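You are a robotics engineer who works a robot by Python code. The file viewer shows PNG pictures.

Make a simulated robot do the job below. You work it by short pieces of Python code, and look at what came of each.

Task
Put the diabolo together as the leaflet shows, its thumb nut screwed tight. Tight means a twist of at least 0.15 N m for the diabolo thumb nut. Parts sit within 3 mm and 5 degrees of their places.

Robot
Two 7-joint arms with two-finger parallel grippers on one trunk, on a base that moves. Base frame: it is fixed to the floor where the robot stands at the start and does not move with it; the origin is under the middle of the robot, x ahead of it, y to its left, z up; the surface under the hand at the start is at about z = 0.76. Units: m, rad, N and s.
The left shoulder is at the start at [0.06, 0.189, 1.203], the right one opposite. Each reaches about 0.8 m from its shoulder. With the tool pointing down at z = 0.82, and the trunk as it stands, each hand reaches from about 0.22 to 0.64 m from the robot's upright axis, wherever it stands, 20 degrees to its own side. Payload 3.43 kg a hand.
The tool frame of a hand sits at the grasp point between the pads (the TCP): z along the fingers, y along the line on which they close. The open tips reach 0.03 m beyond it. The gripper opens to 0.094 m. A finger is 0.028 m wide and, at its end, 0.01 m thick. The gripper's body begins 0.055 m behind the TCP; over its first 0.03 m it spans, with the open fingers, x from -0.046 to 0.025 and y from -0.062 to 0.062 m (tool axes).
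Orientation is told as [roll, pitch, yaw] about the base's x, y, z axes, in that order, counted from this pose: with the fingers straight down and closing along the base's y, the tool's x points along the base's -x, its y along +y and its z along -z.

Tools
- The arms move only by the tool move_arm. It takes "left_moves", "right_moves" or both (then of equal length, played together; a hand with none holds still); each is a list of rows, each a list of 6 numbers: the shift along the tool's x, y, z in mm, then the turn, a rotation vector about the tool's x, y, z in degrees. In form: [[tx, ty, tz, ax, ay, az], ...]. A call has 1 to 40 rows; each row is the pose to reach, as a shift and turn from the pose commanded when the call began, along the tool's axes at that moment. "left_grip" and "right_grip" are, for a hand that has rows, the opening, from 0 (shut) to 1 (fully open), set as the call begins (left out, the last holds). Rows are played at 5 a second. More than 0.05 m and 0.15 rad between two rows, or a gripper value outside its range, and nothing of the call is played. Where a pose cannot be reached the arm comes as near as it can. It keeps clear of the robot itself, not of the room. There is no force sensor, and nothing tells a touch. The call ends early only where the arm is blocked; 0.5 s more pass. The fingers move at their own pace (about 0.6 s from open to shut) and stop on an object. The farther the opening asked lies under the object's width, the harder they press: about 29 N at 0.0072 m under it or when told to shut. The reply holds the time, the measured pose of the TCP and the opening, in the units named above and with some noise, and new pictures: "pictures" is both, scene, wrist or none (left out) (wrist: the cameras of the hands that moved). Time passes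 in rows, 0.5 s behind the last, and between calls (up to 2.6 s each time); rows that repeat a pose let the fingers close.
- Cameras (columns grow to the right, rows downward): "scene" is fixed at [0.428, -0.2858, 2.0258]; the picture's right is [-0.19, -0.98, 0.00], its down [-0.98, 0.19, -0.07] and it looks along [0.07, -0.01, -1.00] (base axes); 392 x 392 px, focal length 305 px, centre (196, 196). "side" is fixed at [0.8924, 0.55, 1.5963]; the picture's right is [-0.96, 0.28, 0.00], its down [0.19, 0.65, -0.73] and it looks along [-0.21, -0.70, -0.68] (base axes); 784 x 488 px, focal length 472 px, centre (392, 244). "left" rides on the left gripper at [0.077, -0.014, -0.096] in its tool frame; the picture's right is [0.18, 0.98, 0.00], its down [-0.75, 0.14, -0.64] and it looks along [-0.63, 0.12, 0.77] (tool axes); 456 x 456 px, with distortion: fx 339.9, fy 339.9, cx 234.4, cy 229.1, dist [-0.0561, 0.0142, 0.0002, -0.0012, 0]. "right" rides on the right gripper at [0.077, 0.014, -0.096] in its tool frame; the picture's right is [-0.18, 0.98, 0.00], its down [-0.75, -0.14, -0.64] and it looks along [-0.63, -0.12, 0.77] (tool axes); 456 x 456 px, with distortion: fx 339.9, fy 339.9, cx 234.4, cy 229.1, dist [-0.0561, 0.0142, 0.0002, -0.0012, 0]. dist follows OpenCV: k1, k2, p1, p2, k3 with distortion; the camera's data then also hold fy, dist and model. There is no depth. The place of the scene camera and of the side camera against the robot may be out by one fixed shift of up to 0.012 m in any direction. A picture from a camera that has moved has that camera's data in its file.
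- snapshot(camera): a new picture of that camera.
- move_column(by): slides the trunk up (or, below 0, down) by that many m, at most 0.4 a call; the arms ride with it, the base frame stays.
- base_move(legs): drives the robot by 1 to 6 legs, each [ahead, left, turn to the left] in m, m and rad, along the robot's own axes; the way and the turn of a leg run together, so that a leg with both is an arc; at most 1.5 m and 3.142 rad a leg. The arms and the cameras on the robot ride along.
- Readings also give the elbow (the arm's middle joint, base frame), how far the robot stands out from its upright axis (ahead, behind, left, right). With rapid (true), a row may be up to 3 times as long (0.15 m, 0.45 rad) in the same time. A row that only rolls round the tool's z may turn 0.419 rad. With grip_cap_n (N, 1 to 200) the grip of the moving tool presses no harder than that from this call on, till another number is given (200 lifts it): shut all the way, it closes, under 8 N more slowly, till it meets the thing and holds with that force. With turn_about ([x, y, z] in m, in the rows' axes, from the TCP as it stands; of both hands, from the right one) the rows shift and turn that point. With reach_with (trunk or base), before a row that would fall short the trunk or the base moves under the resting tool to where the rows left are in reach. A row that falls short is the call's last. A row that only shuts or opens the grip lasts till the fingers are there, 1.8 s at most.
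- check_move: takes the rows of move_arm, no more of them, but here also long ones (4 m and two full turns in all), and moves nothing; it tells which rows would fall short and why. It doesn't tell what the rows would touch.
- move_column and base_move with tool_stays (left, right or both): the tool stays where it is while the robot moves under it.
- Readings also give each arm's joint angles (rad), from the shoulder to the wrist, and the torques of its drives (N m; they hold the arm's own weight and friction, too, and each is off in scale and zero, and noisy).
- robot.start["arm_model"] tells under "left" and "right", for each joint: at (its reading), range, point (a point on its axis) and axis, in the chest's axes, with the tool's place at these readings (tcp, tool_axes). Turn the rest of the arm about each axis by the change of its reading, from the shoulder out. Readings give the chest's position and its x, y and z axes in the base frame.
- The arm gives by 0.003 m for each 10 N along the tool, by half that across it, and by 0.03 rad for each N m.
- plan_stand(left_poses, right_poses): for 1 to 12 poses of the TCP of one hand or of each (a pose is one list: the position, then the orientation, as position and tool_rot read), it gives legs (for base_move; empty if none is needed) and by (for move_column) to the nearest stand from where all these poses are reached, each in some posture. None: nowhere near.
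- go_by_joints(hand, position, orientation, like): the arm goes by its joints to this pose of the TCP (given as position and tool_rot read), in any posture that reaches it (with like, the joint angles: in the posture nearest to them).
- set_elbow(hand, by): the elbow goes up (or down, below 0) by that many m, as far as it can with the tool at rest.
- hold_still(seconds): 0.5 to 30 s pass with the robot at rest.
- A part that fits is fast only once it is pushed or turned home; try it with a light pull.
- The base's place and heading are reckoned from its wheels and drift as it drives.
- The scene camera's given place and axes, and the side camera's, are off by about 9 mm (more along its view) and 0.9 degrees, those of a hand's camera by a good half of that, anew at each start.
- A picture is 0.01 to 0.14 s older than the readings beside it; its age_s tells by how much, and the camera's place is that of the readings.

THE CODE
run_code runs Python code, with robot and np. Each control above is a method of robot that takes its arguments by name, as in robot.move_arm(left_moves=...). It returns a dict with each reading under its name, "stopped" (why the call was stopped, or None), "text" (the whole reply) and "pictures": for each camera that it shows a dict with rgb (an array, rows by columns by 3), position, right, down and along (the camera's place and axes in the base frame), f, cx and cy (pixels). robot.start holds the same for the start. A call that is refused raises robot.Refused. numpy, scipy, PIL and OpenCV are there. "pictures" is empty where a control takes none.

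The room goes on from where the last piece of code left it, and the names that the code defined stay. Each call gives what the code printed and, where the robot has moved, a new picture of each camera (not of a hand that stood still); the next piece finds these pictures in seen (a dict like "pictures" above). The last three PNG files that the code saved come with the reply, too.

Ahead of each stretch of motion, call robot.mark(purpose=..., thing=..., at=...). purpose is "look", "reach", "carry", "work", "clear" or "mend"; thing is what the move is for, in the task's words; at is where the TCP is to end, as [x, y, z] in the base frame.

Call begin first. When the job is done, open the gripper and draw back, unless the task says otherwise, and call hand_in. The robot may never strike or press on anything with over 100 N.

Request:
begin()

```text
The code runs in /workdir/runs/start0.
time: 0.0
left_position: [0.3937, 0.2036, 1.0245]
left_tool_rot: [0.001, 0.002, 0.0]
left_gripper_width: 0.094
left_joint angles: [0.049, 0.312, 0.382, 1.97, 0.0, 0.476, -0.049]
left_joint torques: [0.75, -7.53, -6.46, -2.91, -0.14, 0.14, -0.03]
left_elbow: [0.2372, 0.1973, 1.4539]
right_position: [0.2382, -0.499, 0.9607]
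right_tool_rot: [0.002, 0.002, 0.001]
right_gripper_width: 0.0941
right_joint angles: [1.051, 0.471, 0.497, 1.784, 0.0, 0.389, -1.051]
right_joint torques: [0.05, -11.22, -7.29, -2.89, -0.18, 0.17, 0.02]
right_elbow: [0.1725, -0.381, 1.4061]
trunk travel left (down, up): [-0.775, 0.215]
robot x, y, heading: [-0.0038, 0.0014, 0.004]
stands out: [0.439, 0.23, 0.266, 0.562]
chest position: [0.0017, -0.0024, 1.2018]
chest axes: [[1.0, 0.0, -0.0011], [0.0, 1.0, 0.0009], [0.0011, -0.0009, 1.0]]
at 0 s; pictures: scene, right, left, side
```

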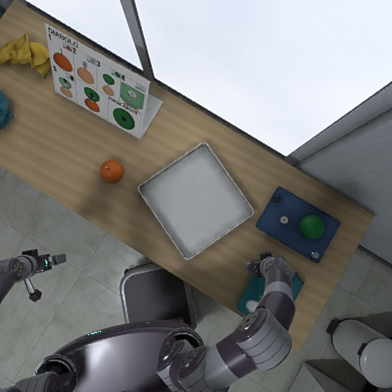

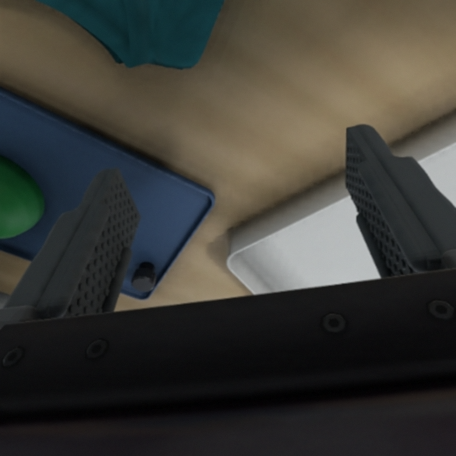

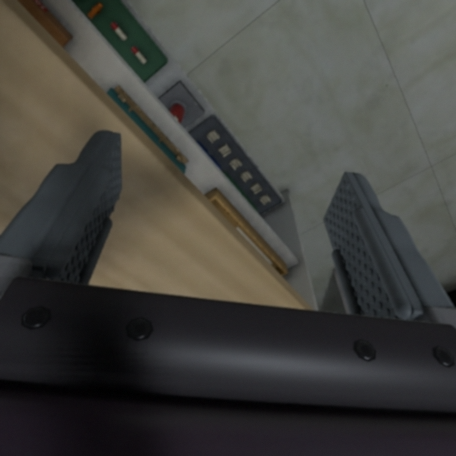

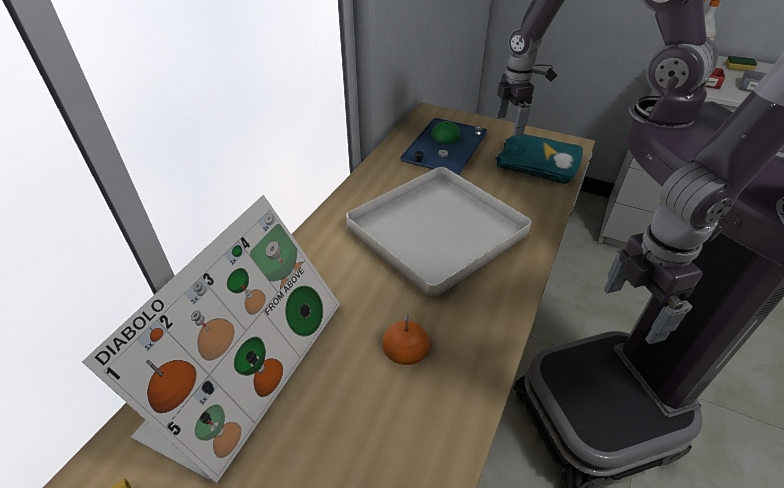

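```python
import numpy as np, cv2, os
from PIL import Image
print(robot.start.keys())
print(robot.start['arm_model'])
P=robot.start['pictures']
for k,v in P.items():
    print(k,{a:(b if a!='rgb' else b.shape) for a,b in v.items()})
def crop(rgb,box,scale,name):
    im=Image.fromarray(rgb).crop(box)
    im=im.resize((int(im.width*scale),int(im.height*scale)),Image.LANCZOS)
    im.save(name)
crop(P['side']['rgb'],(70,180,350,488),4,'leaf.png')
crop(P['side']['rgb'],(380,90,600,200),6,'parts.png')
crop(P['scene']['rgb'],(30,10,180,150),7,'leaf2.png')
```

```text
dict_keys(['stopped', 'text', 'time', 'left_position', 'left_tool_rot', 'left_gripper_width', 'left_joint angles', 'left_joint torques', 'left_elbow', 'right_position', 'right_tool_rot', 'right_gripper_width', 'right_joint angles', 'right_joint torques', 'right_elbow', 'trunk travel left (down, up)', 'robot x, y, heading', 'stands out', 'chest position', 'chest axes', 'pictures', 'arm_model'])
{'left': {'at': [0.048, 0.31224, 0.38205, 1.97013, -0.00017, 0.47717, -0.048], 'range': [[-2.25147, 2.25147], [-0.31416, 2.70526], [-0.45379, 1.65806], [0.03491, 2.56563], [-2.86234, 2.86234], [-2.00713, 0.95993], [-3.00197, 3.00197]], 'point': [[0.0588, 0.1899, -0.0997], [0.0587, 0.1899, 0.0003], [0.1073, 0.1924, 0.1514], [0.2352, 0.1987, 0.2514], [0.3058, 0.202, 0.1905], [0.3903, 0.2059, 0.0272], [0.3904, 0.2059, -0.0428]], 'axis': [[-0.0011, 0.0009, 1.0], [-0.048, 0.9988, -0.001], [-0.048, 0.9988, -0.001], [-0.048, 0.9988, -0.001], [-0.4597, -0.0212, 0.8878], [-0.0479, 0.9988, -0.0009], [-0.001, 0.0009, 1.0]], 'slides': [False, False, False, False, False, False, False], 'tcp': [0.3905, 0.2057, -0.1778], 'tool_axes': [[-1.0, 0.0, -0.001], [0.0, 1.0, -0.0009], [0.001, -0.0009, -1.0]]}, 'right': {'at': [1.04999, 0.47176, 0.49812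, 1.78303, -0.00017, 0.38868, -1.04982], 'range': [[-2.25147, 2.25147], [-0.31416, 2.70526], [-0.45379, 1.65806], [0.03491, 2.56563], [-2.86234, 2.86234], [-2.00713, 0.95993], [-3.00197, 3.00197]], 'point': [[0.0588, -0.1878, -0.0994], [0.0587, -0.1877, 0.0006], [0.0945, -0.2502, 0.1422], [0.1693, -0.3807, 0.2035], [0.2017, -0.437, 0.1366], [0.2365, -0.4976, -0.0335], [0.2366, -0.4977, -0.1035]], 'axis': [[0.0011, -0.0009, -1.0], [0.8674, 0.4976, 0.0005], [0.8674, 0.4976, 0.0005], [0.8674, 0.4976, 0.0005], [0.1895, -0.3295, -0.925], [0.8673, 0.4978, 0.0004], [0.0009, -0.0008, -1.0]], 'slides': [False, False, False, False, False, False, False], 'tcp': [0.2367, -0.4978, -0.2385], 'tool_axes': [[-1.0, -0.0001, -0.0009], [-0.0001, 1.0, -0.0008], [0.0009, -0.0008, -1.0]]}}
scene {'position': array([ 0.428 , -0.2858,  2.0258]), 'right': array([-0.1885, -0.9821,  0.    ]), 'down': array([-0.9795,  0.188 , -0.0719]), 'along': array([ 0.0707, -0.0136, -0.9974]), 'f': 304.7, 'cx': 196.0, 'cy': 196.0, 'age_s': 0.086, 'rgb': (392, 392, 3)}
right {'position': array([ 0.1634, -0.4857,  1.0595]), 'right': array([0.1836, 0.983 , 0.0014]), 'down': array([ 0.7545, -0.1418,  0.6408]), 'along': array([ 0.6301, -0.1166, -0.7677]), 'f': 339.9, 'cx': 234.4, 'cy': 229.1, 'fy': 339.9, 'dist': array([-0.0561,  0.0142,  0.0002, -0.0012,  0.    ]), 'model': 'radial', 'age_s': 0.109, 'rgb': (456, 456, 3)}
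left {'position': array([0.3154, 0.1894, 1.1207]), 'right': array([-0.1823,  0.9832,  0.003 ]), 'down': array([0.7556, 0.1381, 0.6403]), 'along': array([ 0.6292,  0.119 , -0.7681]), 'f': 339.9, 'cx': 234.4, 'cy': 229.1, 'fy': 339.9, 'dist': array([-0.0561,  0.0142,  0.0002, -0.0012,  0.    ]), 'model': 'radial', 'age_s': 0.094, 'rgb': (456, 456, 3)}
side {'position': array([0.8924, 0.55  , 1.5963]), 'right': array([-0.9595,  0.2815,  0.    ]), 'down': array([ 0.1918,  0.6536, -0.7321]), 'along': array([-0.2061, -0.7025, -0.6812]), 'f': 471.5, 'cx': 392.0, 'cy': 244.0, 'age_s': 0.089, 'rgb': (488, 784, 3)}
at 0 s; pictures: leaf.png, parts.png, leaf2.png
```

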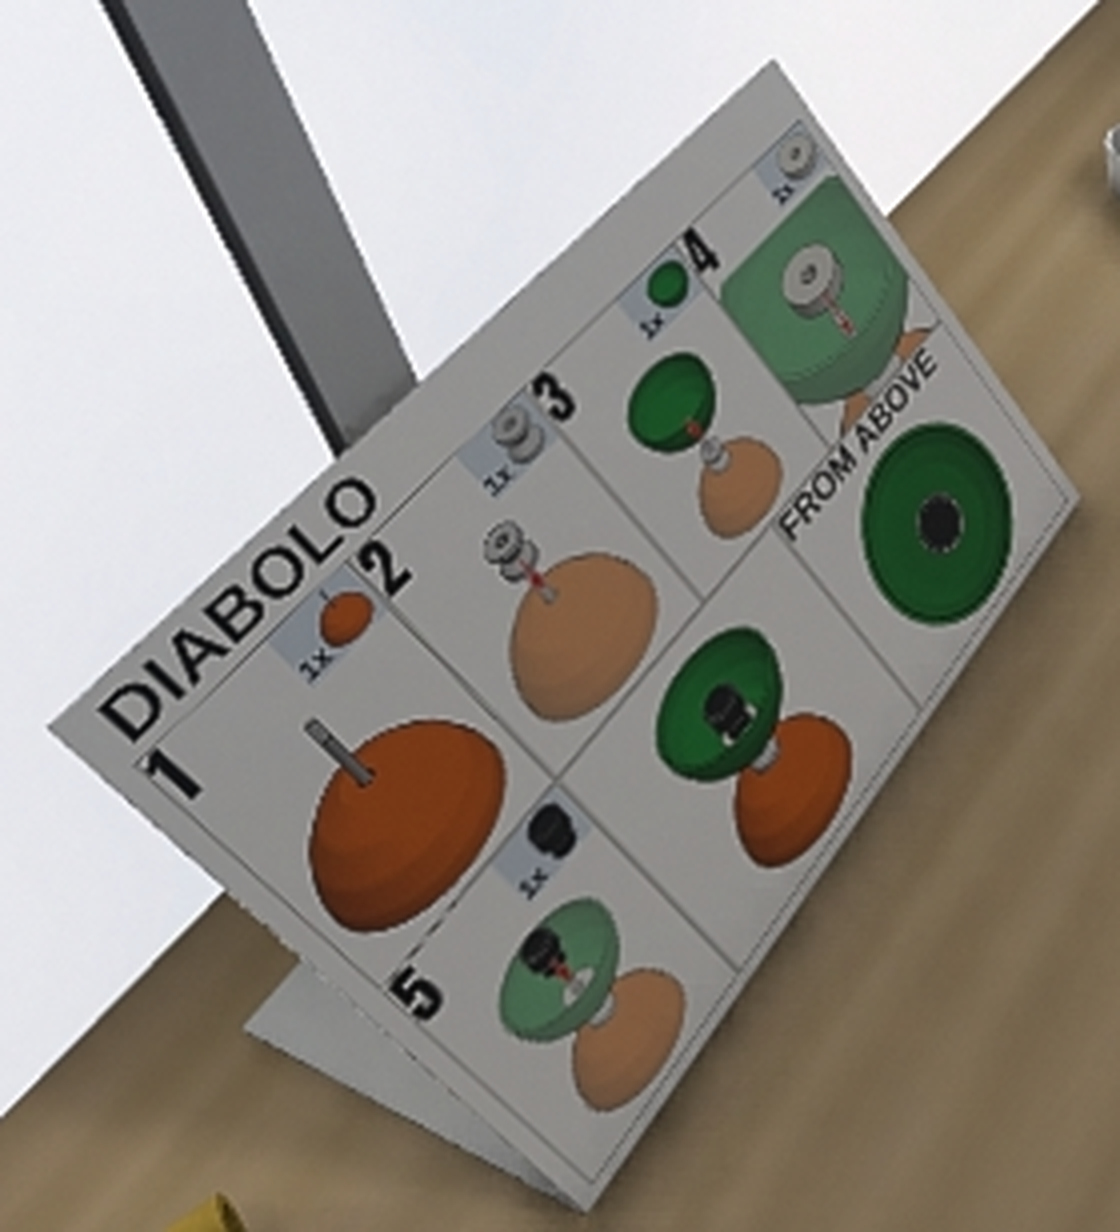

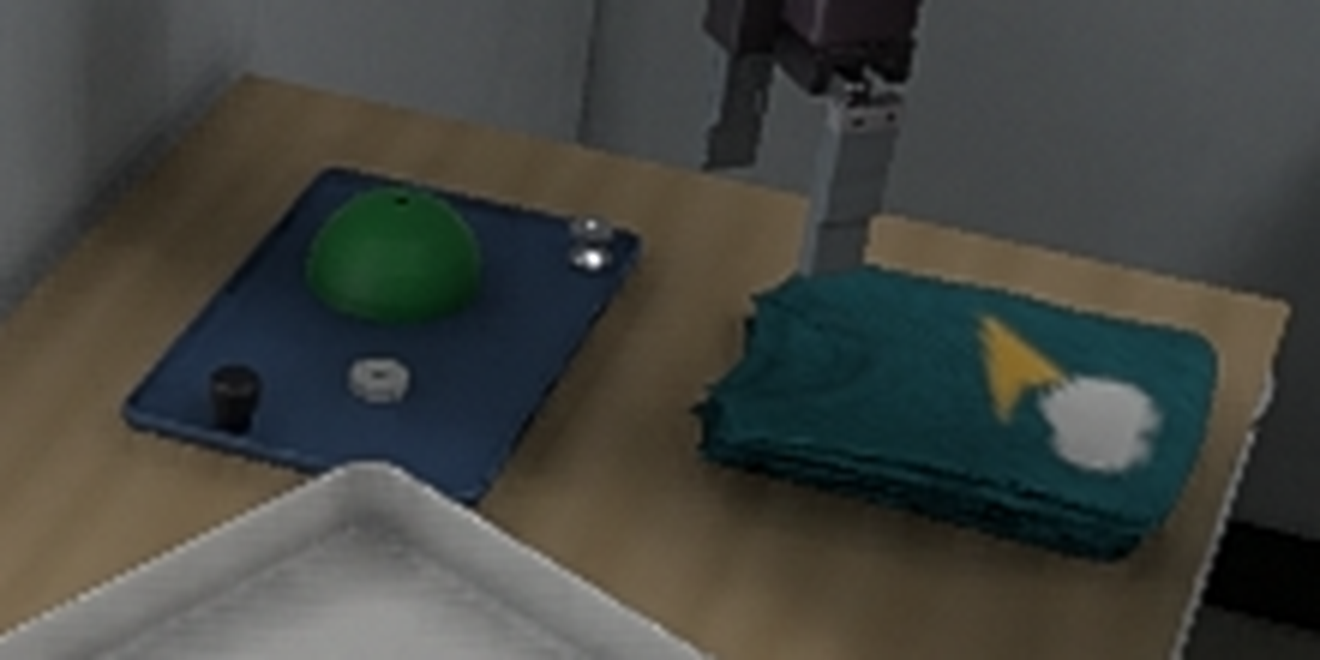

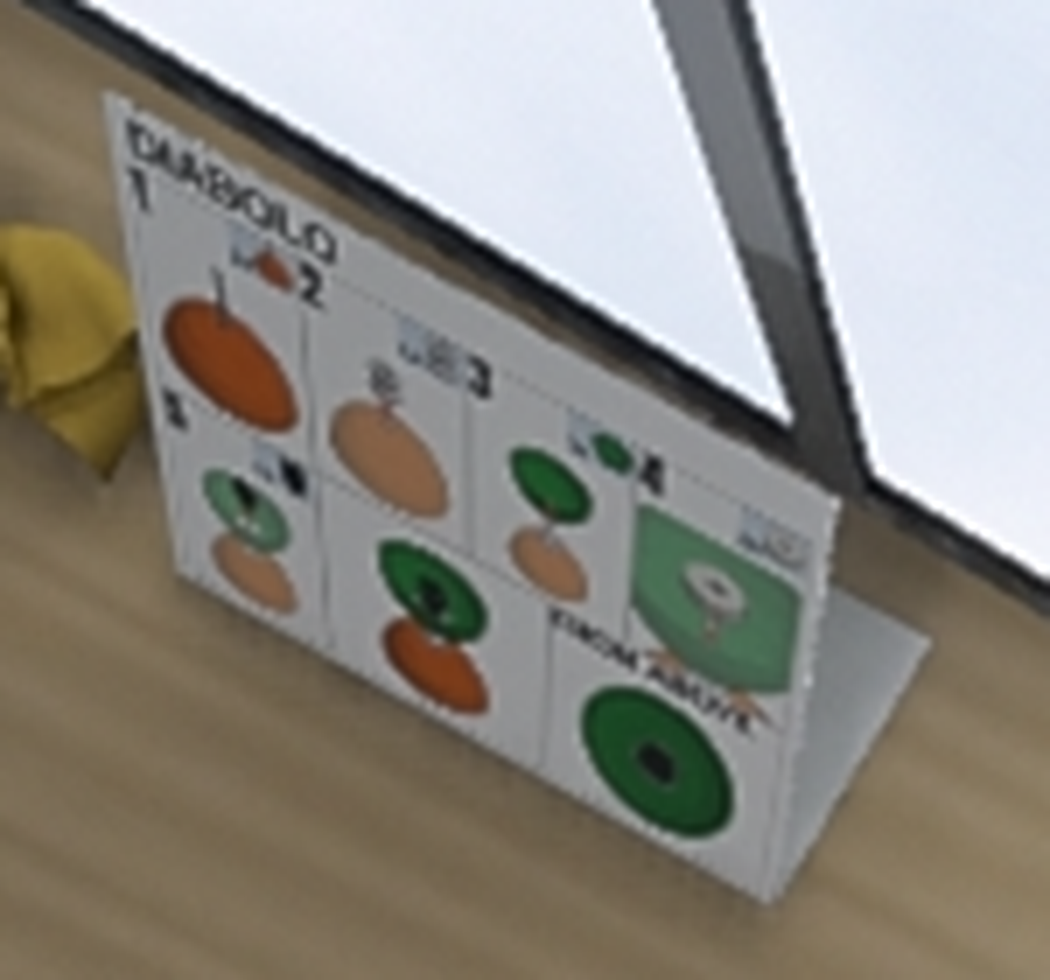

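```python
def avg(cam,n=8):
    acc=None
    for i in range(n):
        r=robot.snapshot(camera=cam)
        p=r['pictures'][cam]
        acc=p['rgb'].astype(float) if acc is None else acc+p['rgb']
    p=dict(p); p['rgb']=np.clip(acc/n+0.5,0,255).astype(np.uint8); p['f32']=acc/n
    return p,r
S0,r=avg('side',8); C0,r=avg('scene',8)
print(r['time'], r.keys())
# rectify the leaflet
src=np.float32([[70+48/4,180+727/4],[70+773/4,180+60/4],[70+1080/4,180+497/4],[70+590/4,180+1212/4]])-0.5
dst=np.float32([[0,0],[1500,0],[1500,1000],[0,1000]])
H=cv2.getPerspectiveTransform(src,dst)
im=cv2.warpPerspective(S0['rgb'],H,(1500,1000),flags=cv2.INTER_CUBIC)
Image.fromarray(np.clip(im*1.6,0,255).astype(np.uint8)).save('leaf.png')
crop(np.clip(S0['f32']*1.5,0,255).astype(np.uint8),(395,110,495,180),12,'parts.png')
crop(np.clip(C0['f32']*1.5,0,255).astype(np.uint8),(250,180,350,270),12,'parts2.png')
```

```text
Traceback (most recent call last):
  File "code2", line 11, in <module>
    print(r['time'], r.keys())
          ~^^^^^^^^
KeyError: 'time'
at 0 s; pictures: none, as the robot has not moved
```

```python
print(r.keys(), r.get('text'))
src=np.float32([[70+48/4,180+727/4],[70+773/4,180+60/4],[70+1080/4,180+497/4],[70+590/4,180+1212/4]])-0.5
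dst=np.float32([[0,0],[1500,0],[1500,1000],[0,1000]])
H=cv2.getPerspectiveTransform(src,dst)
im=cv2.warpPerspective(S0['f32'].astype(np.float32),H,(1500,1000),flags=cv2.INTER_CUBIC)
Image.fromarray(np.clip(im*1.6,0,255).astype(np.uint8)).save('leaf.png')
crop(np.clip(S0['f32']*1.5,0,255).astype(np.uint8),(395,110,495,180),12,'parts.png')
crop(np.clip(C0['f32']*1.5,0,255).astype(np.uint8),(250,180,350,270),12,'parts2.png')
```

```text
dict_keys(['stopped', 'text', 'taken', 'pictures']) taken
at 0 s; pictures: leaf.png, parts.png, parts2.png
```

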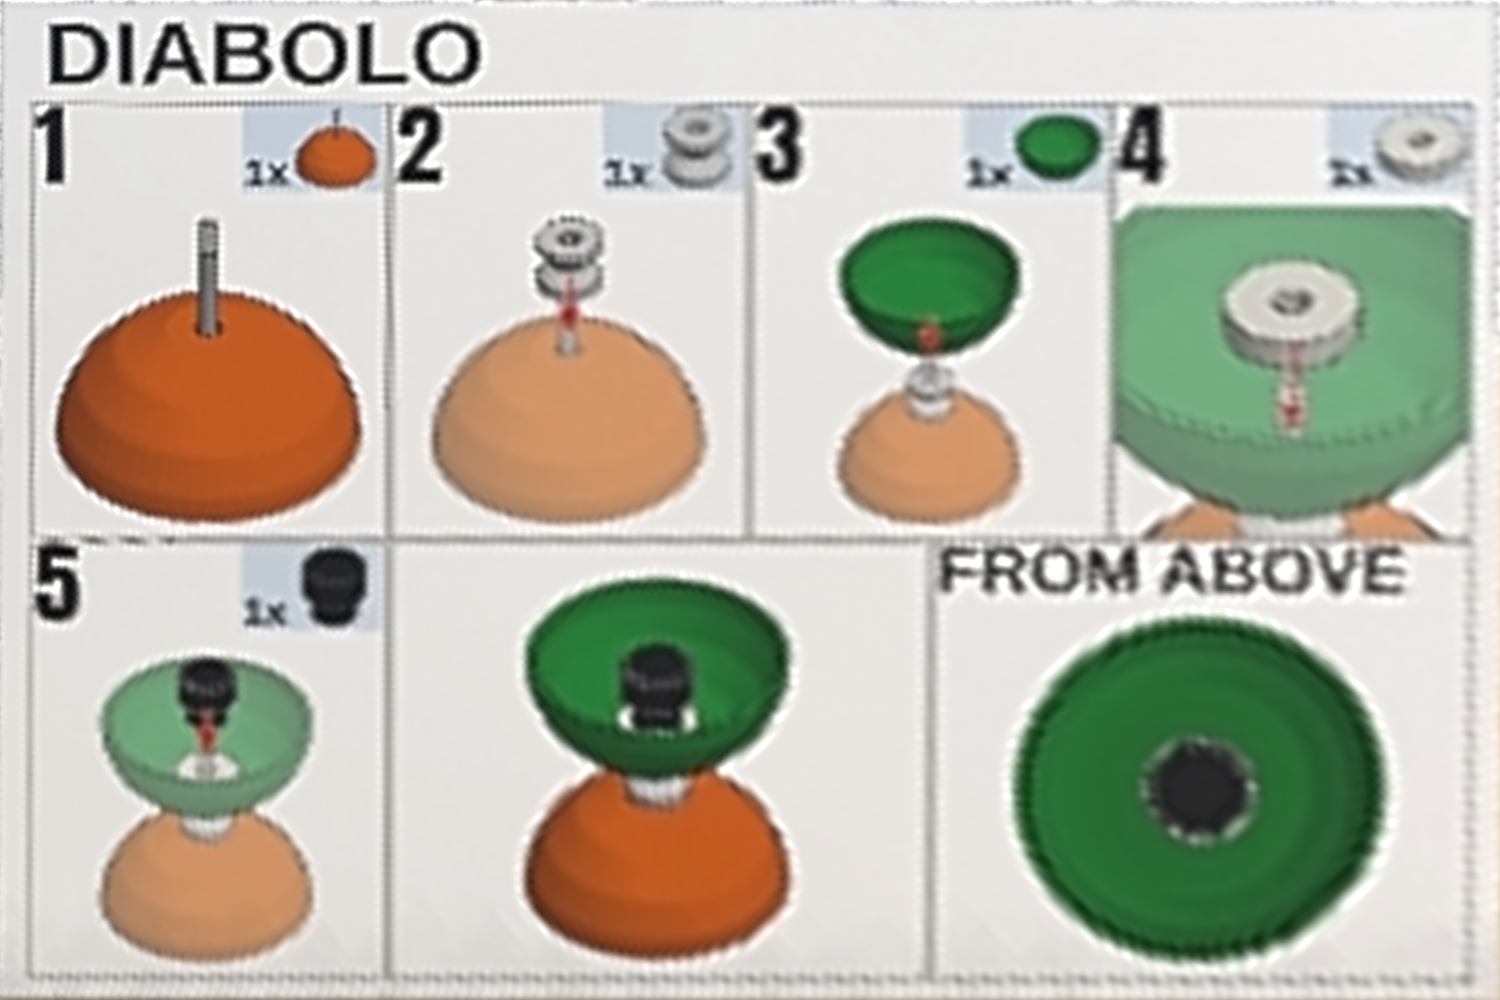

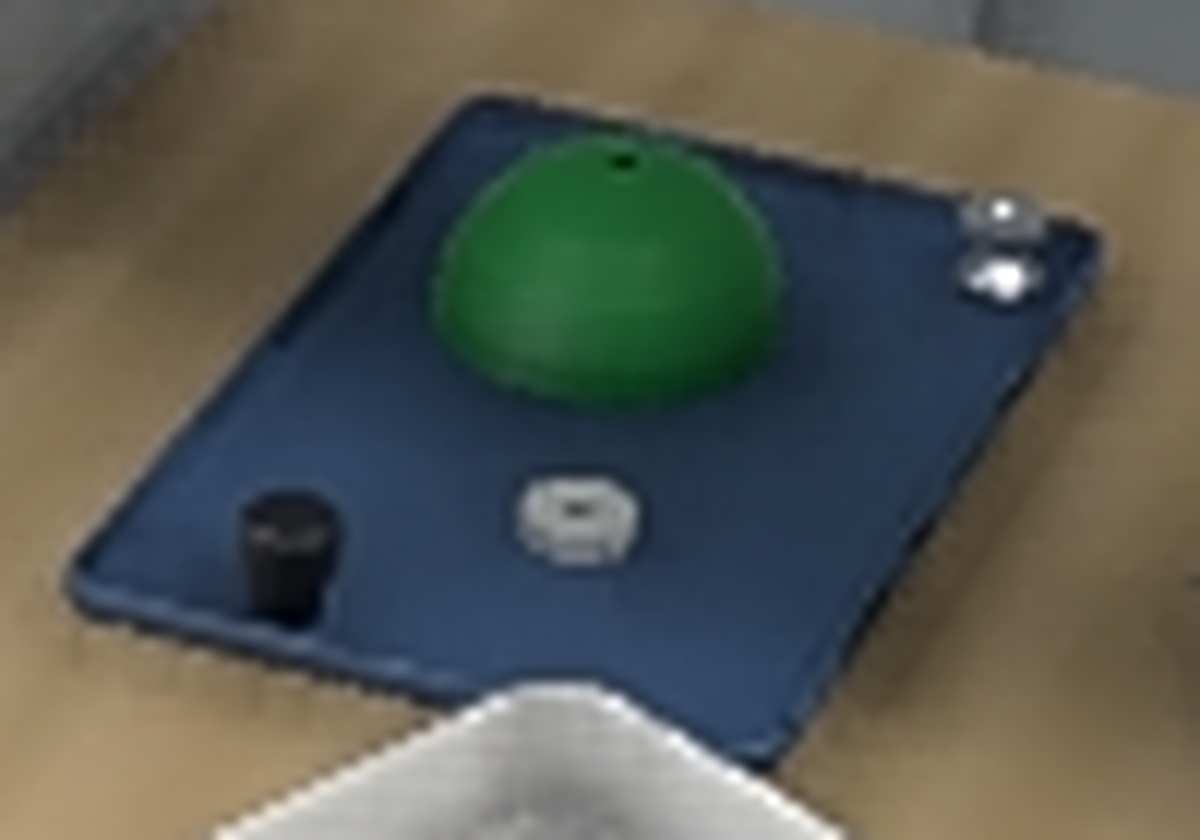

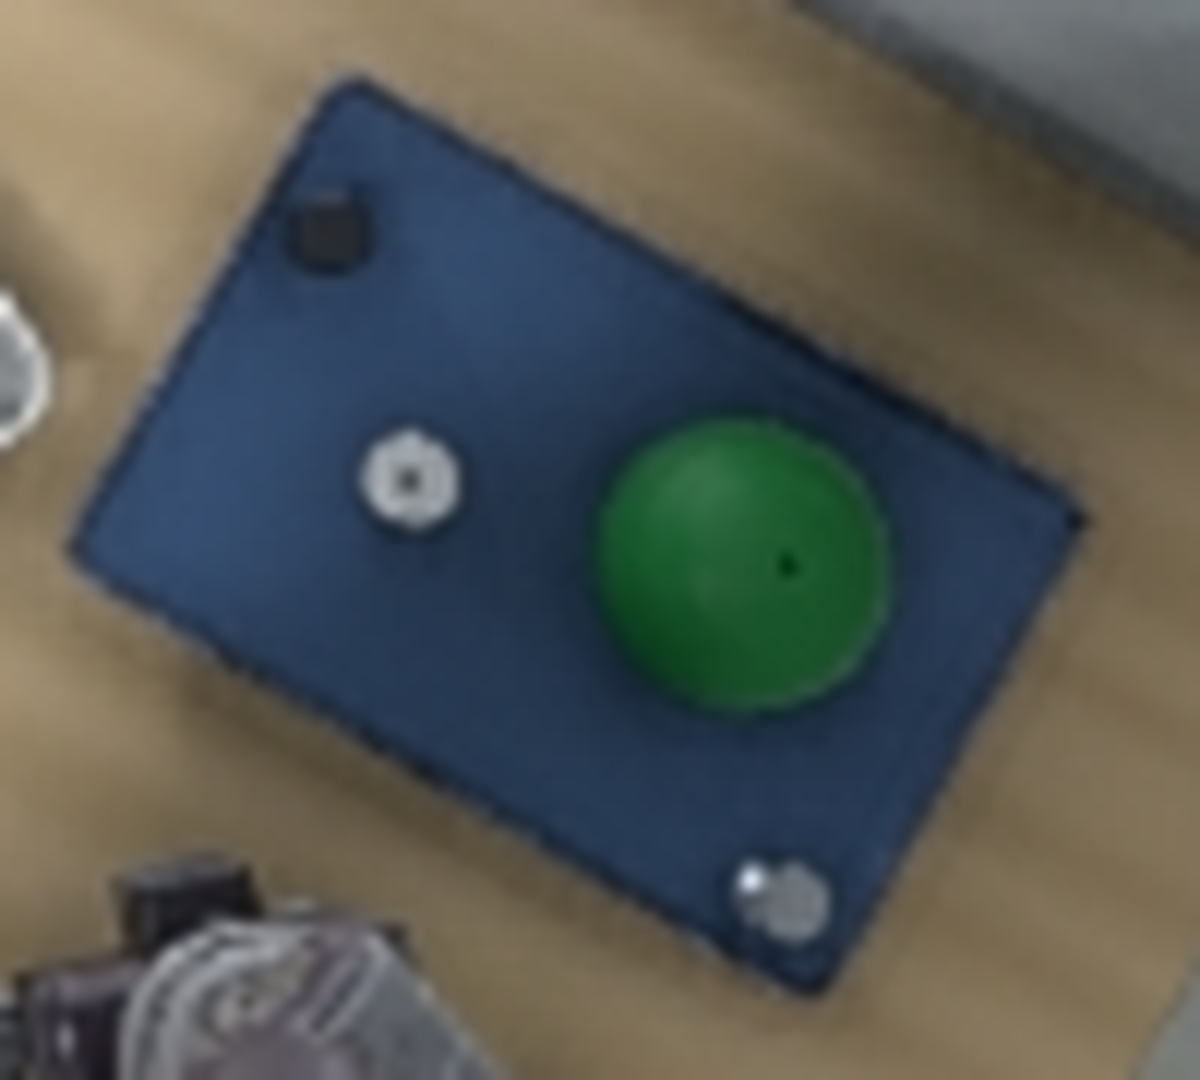

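```python
crop(np.clip(S0['f32']*1.5,0,255).astype(np.uint8),(370,300,440,370),14,'o1.png')
crop(np.clip(C0['f32']*1.5,0,255).astype(np.uint8),(90,150,130,190),24,'o2.png')
crop(np.clip(C0['f32']*1.3,0,255).astype(np.uint8),(0,0,392,392),3,'o3.png')
```

```text
at 0 s; pictures: o1.png, o2.png, o3.png
```

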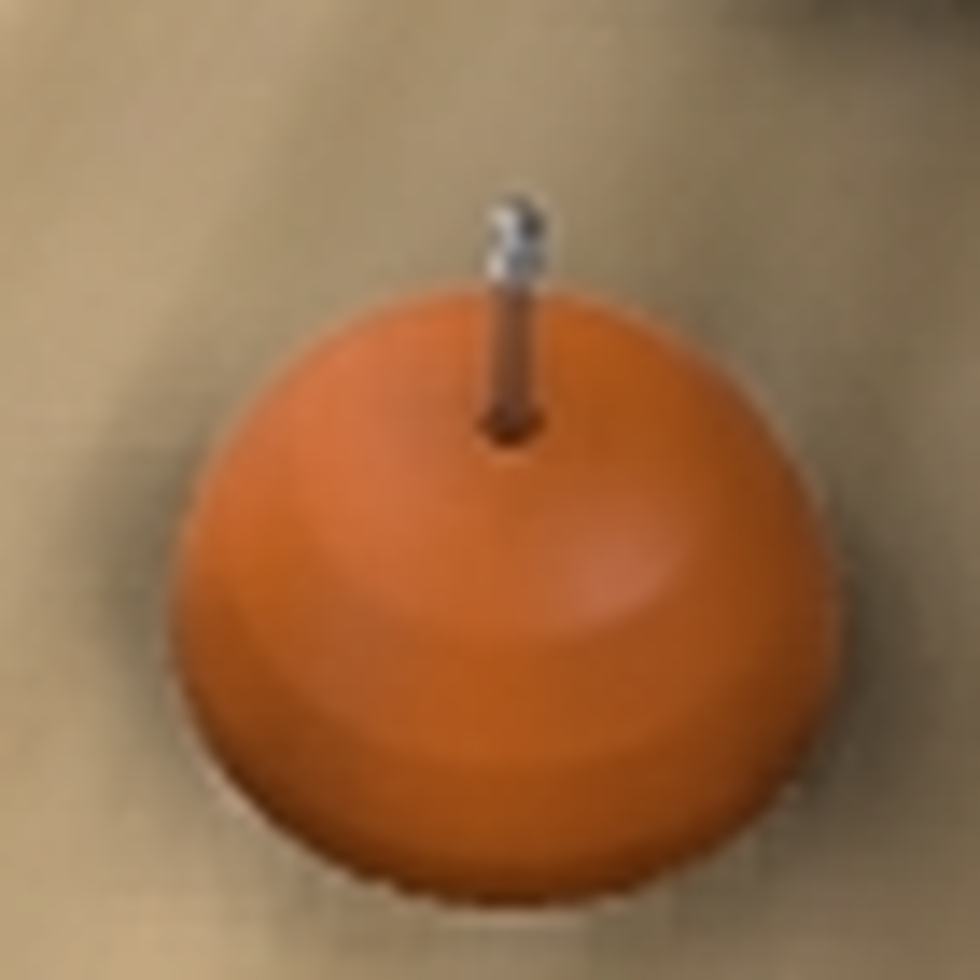

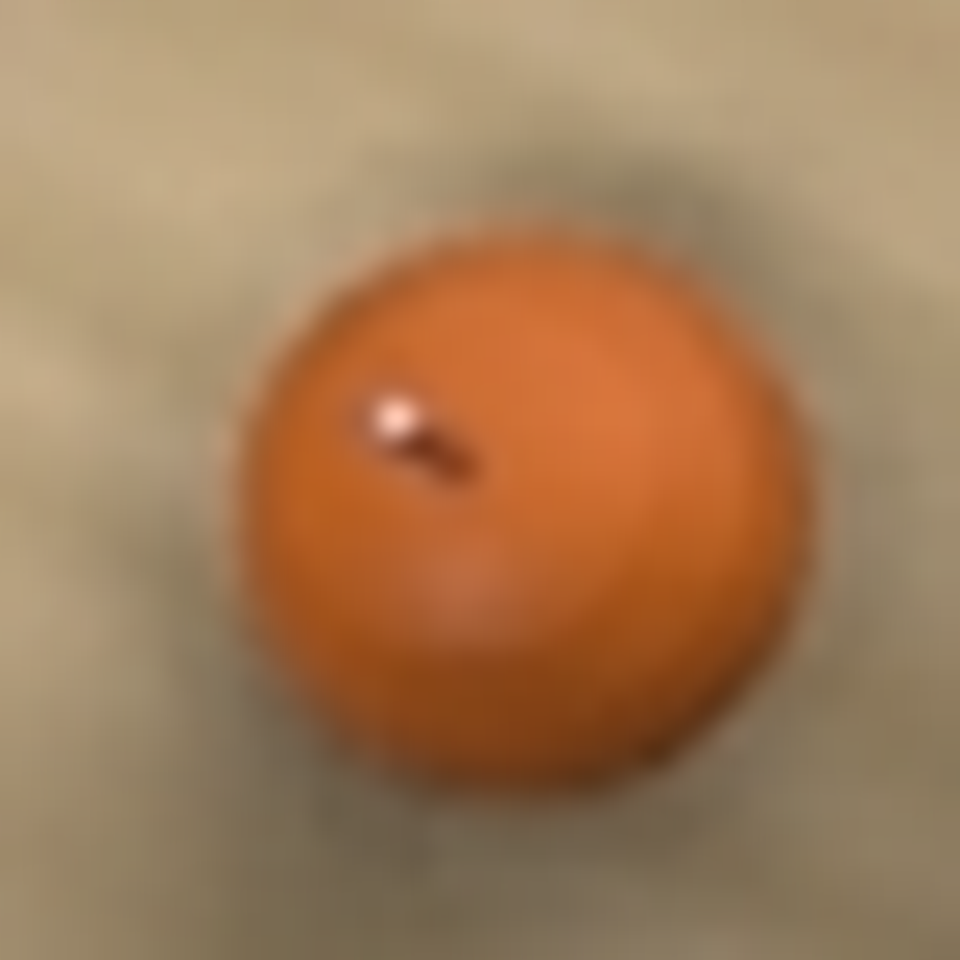

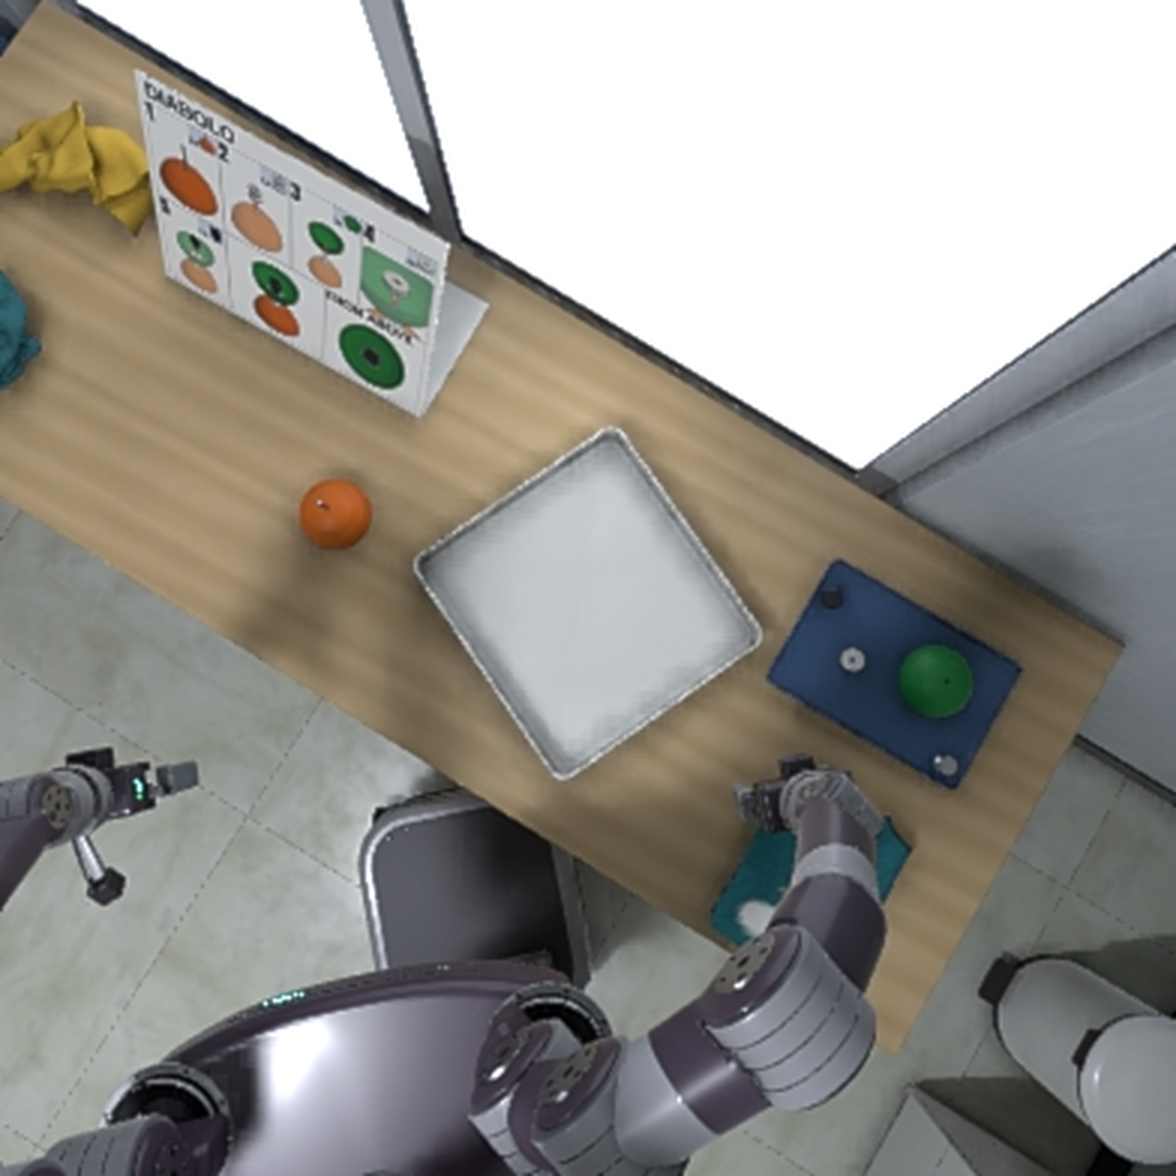

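```python
from scipy.spatial.transform import Rotation as Rot
from scipy.optimize import least_squares
np.set_printoptions(precision=4,suppress=True,linewidth=160)
# pixel convention: continuous coords, pixel centre at i+0.5 (for fixed cams with cx=W/2)
def ray(p,u,v):
    x=(u-p['cx'])/p['f']; y=(v-p['cy'])/p.get('fy',p['f'])
    if 'dist' in p:
        K=np.array([[p['f'],0,p['cx']],[0,p['fy'],p['cy']],[0,0,1]])
        x,y=cv2.undistortPoints(np.array([[[u,v]]],float),K,np.array(p['dist'],float))[0,0]
    d=np.array(p['along'])+x*np.array(p['right'])+y*np.array(p['down'])
    return np.array(p['position']),d/np.linalg.norm(d)
def proj(p,X):
    X=np.atleast_2d(X)-p['position']
    c=np.stack([X@p['right'],X@p['down'],X@p['along']],1)
    x=c[:,0]/c[:,2]; y=c[:,1]/c[:,2]
    if 'dist' in p:
        k1,k2,p1,p2,k3=p['dist']; r2=x*x+y*y; rad=1+k1*r2+k2*r2**2+k3*r2**3
        x,y=x*rad+2*p1*x*y+p2*(r2+2*x*x), y*rad+p1*(r2+2*y*y)+2*p2*x*y
    return np.stack([p['cx']+p['f']*x,p['cy']+p.get('fy',p['f'])*y],1)
def onz(p,u,v,z):
    o,d=ray(p,u,v); return o+d*(z-o[2])/d[2]
def tri(rays):
    A=np.zeros((3,3)); b=np.zeros(3)
    for o,d in rays:
        M=np.eye(3)-np.outer(d,d); A+=M; b+=M@o
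    X=np.linalg.solve(A,b)
    return X,[np.linalg.norm(np.cross(X-o,d)) for o,d in rays]
pts={
'axle top':((370+517/14,300+215/14),(90+396/24,150+418/24)),
'axle base':((370+511/14,300+425/14),(90+462/24,150+470/24)),
'green hole':((395+623/12,110+161/12),(250+787/12,180+565/12)),
'washer':((395+578/12,110+510/12),(250+410/12,180+480/12)),
'nut':((395+290/12,110+520/12),(250+330/12,180+235/12)),
'hub':((395+1003/12,110+213/12),(250+795/12,180+903/12)),
'trayA':((395+70/12,110+580/12),(250+352/12,180+72/12)),
'trayB':((395+478/12,110+92/12),(250+1088/12,180+515/12)),
'trayC':((395+1105/12,110+235/12),(250+815/12,180+1000/12)),
'trayD':((395+770/12,110+760/12),(250+65/12,180+552/12)),
'leafBR':((340,304.3),(422/3,416/3)),
'leafBL':((217.5,483),(166/3,274/3)),
'leafTR':((263.2,195),(448/3,243/3)),
'leafTL':((82,361.7),(135/3,70/3)),
'table corner far':((380+245/6,90+73/6),(1124/3,644/3)),
'table corner near':((380+1288/6,90+302/6),(892/3,1053/3)),
'tray w1':((432,288),(416/3,565/3)),
'tray w2':((347,214),(614/3,428/3)),
'tray w3':((441,167),(762/3,637/3)),
'tray w4':((531,222),(565/3,778/3)),
}
for k,(s,c) in pts.items():
    X,e=tri([ray(S0,*s),ray(C0,*c)]); print(k,X,np.round(e,4), onz(C0,*c,0.76))
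```

```text
axle top [0.6924 0.0099 0.8698] [0.011 0.011] [0.7065 0.0429 0.76  ]
axle base [0.6924 0.0121 0.8244] [0.0116 0.0116] [0.6953 0.0331 0.76  ]
green hole [ 0.3144 -0.7428  0.8298] [0.0103 0.0103] [ 0.298  -0.7644  0.76  ]
washer [ 0.3628 -0.6397  0.7893] [0.0112 0.0112] [ 0.351  -0.6429  0.76  ]
nut [ 0.4489 -0.6247  0.81  ] [0.0113 0.0113] [ 0.4391 -0.6333  0.76  ]
hub [ 0.2025 -0.7315  0.803 ] [0.0105 0.0105] [ 0.185  -0.7422  0.76  ]
trayA [ 0.5012 -0.6496  0.786 ] [0.0102 0.0102] [ 0.4933 -0.6526  0.76  ]
trayB [ 0.3086 -0.8624  0.7883] [0.0117 0.0117] [ 0.2952 -0.87    0.76  ]
trayC [ 0.167  -0.7365  0.788 ] [0.0104 0.0104] [ 0.1517 -0.7418  0.76  ]
trayD [ 0.3593 -0.5199  0.7887] [0.0093 0.0093] [ 0.3492 -0.5209  0.76  ]
leafBR [ 0.8035 -0.126   0.7835] [0.0106 0.0106] [ 0.8001 -0.1194  0.76  ]
leafBL [1.07   0.19   0.7874] [0.012 0.012] [1.0711 0.2025 0.76  ]
leafTR [ 0.9162 -0.2212  1.0394] [0.0104 0.0104] [ 1.0402 -0.1999  0.76  ]
leafTL [1.1825 0.0922 1.0417] [0.0119 0.0119] [1.3796 0.1992 0.76  ]
table corner far [ 0.3119 -1.0107  0.7772] [0.0094 0.0094] [ 0.3019 -1.0161  0.76  ]
table corner near [-0.1537 -0.5849  0.7808] [0.0094 0.0094] [-0.1722 -0.5852  0.76  ]
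tray w1 [ 0.5992 -0.0888  0.8134] [0.0132 0.0132] [ 0.5943 -0.0742  0.76  ]
tray w2 [ 0.7282 -0.3809  0.8238] [0.0116 0.0116] [ 0.7323 -0.3815  0.76  ]
tray w3 [ 0.4172 -0.5202  0.8213] [0.0117 0.0117] [ 0.4056 -0.5266  0.76  ]
tray w4 [ 0.2828 -0.2307  0.8156] [0.0093 0.0093] [ 0.2678 -0.223   0.76  ]
at 0 s; pictures: none, as the robot has not moved
```

```python
L0,_=avg('left',6); R0,_=avg('right',6)
def g(p,gain=1.0,gam=0.7): return np.clip(255*(np.clip(p['f32']*gain,0,255)/255)**gam,0,255).astype(np.uint8)
crop(g(L0,1.3),(0,0,456,456),2.5,'a.png')
crop(g(R0,1.3),(0,0,456,456),2.5,'b.png')
crop(g(S0,1.3),(480,0,784,488),3,'c.png')
```

```text
at 0 s; pictures: a.png, b.png, c.png
```

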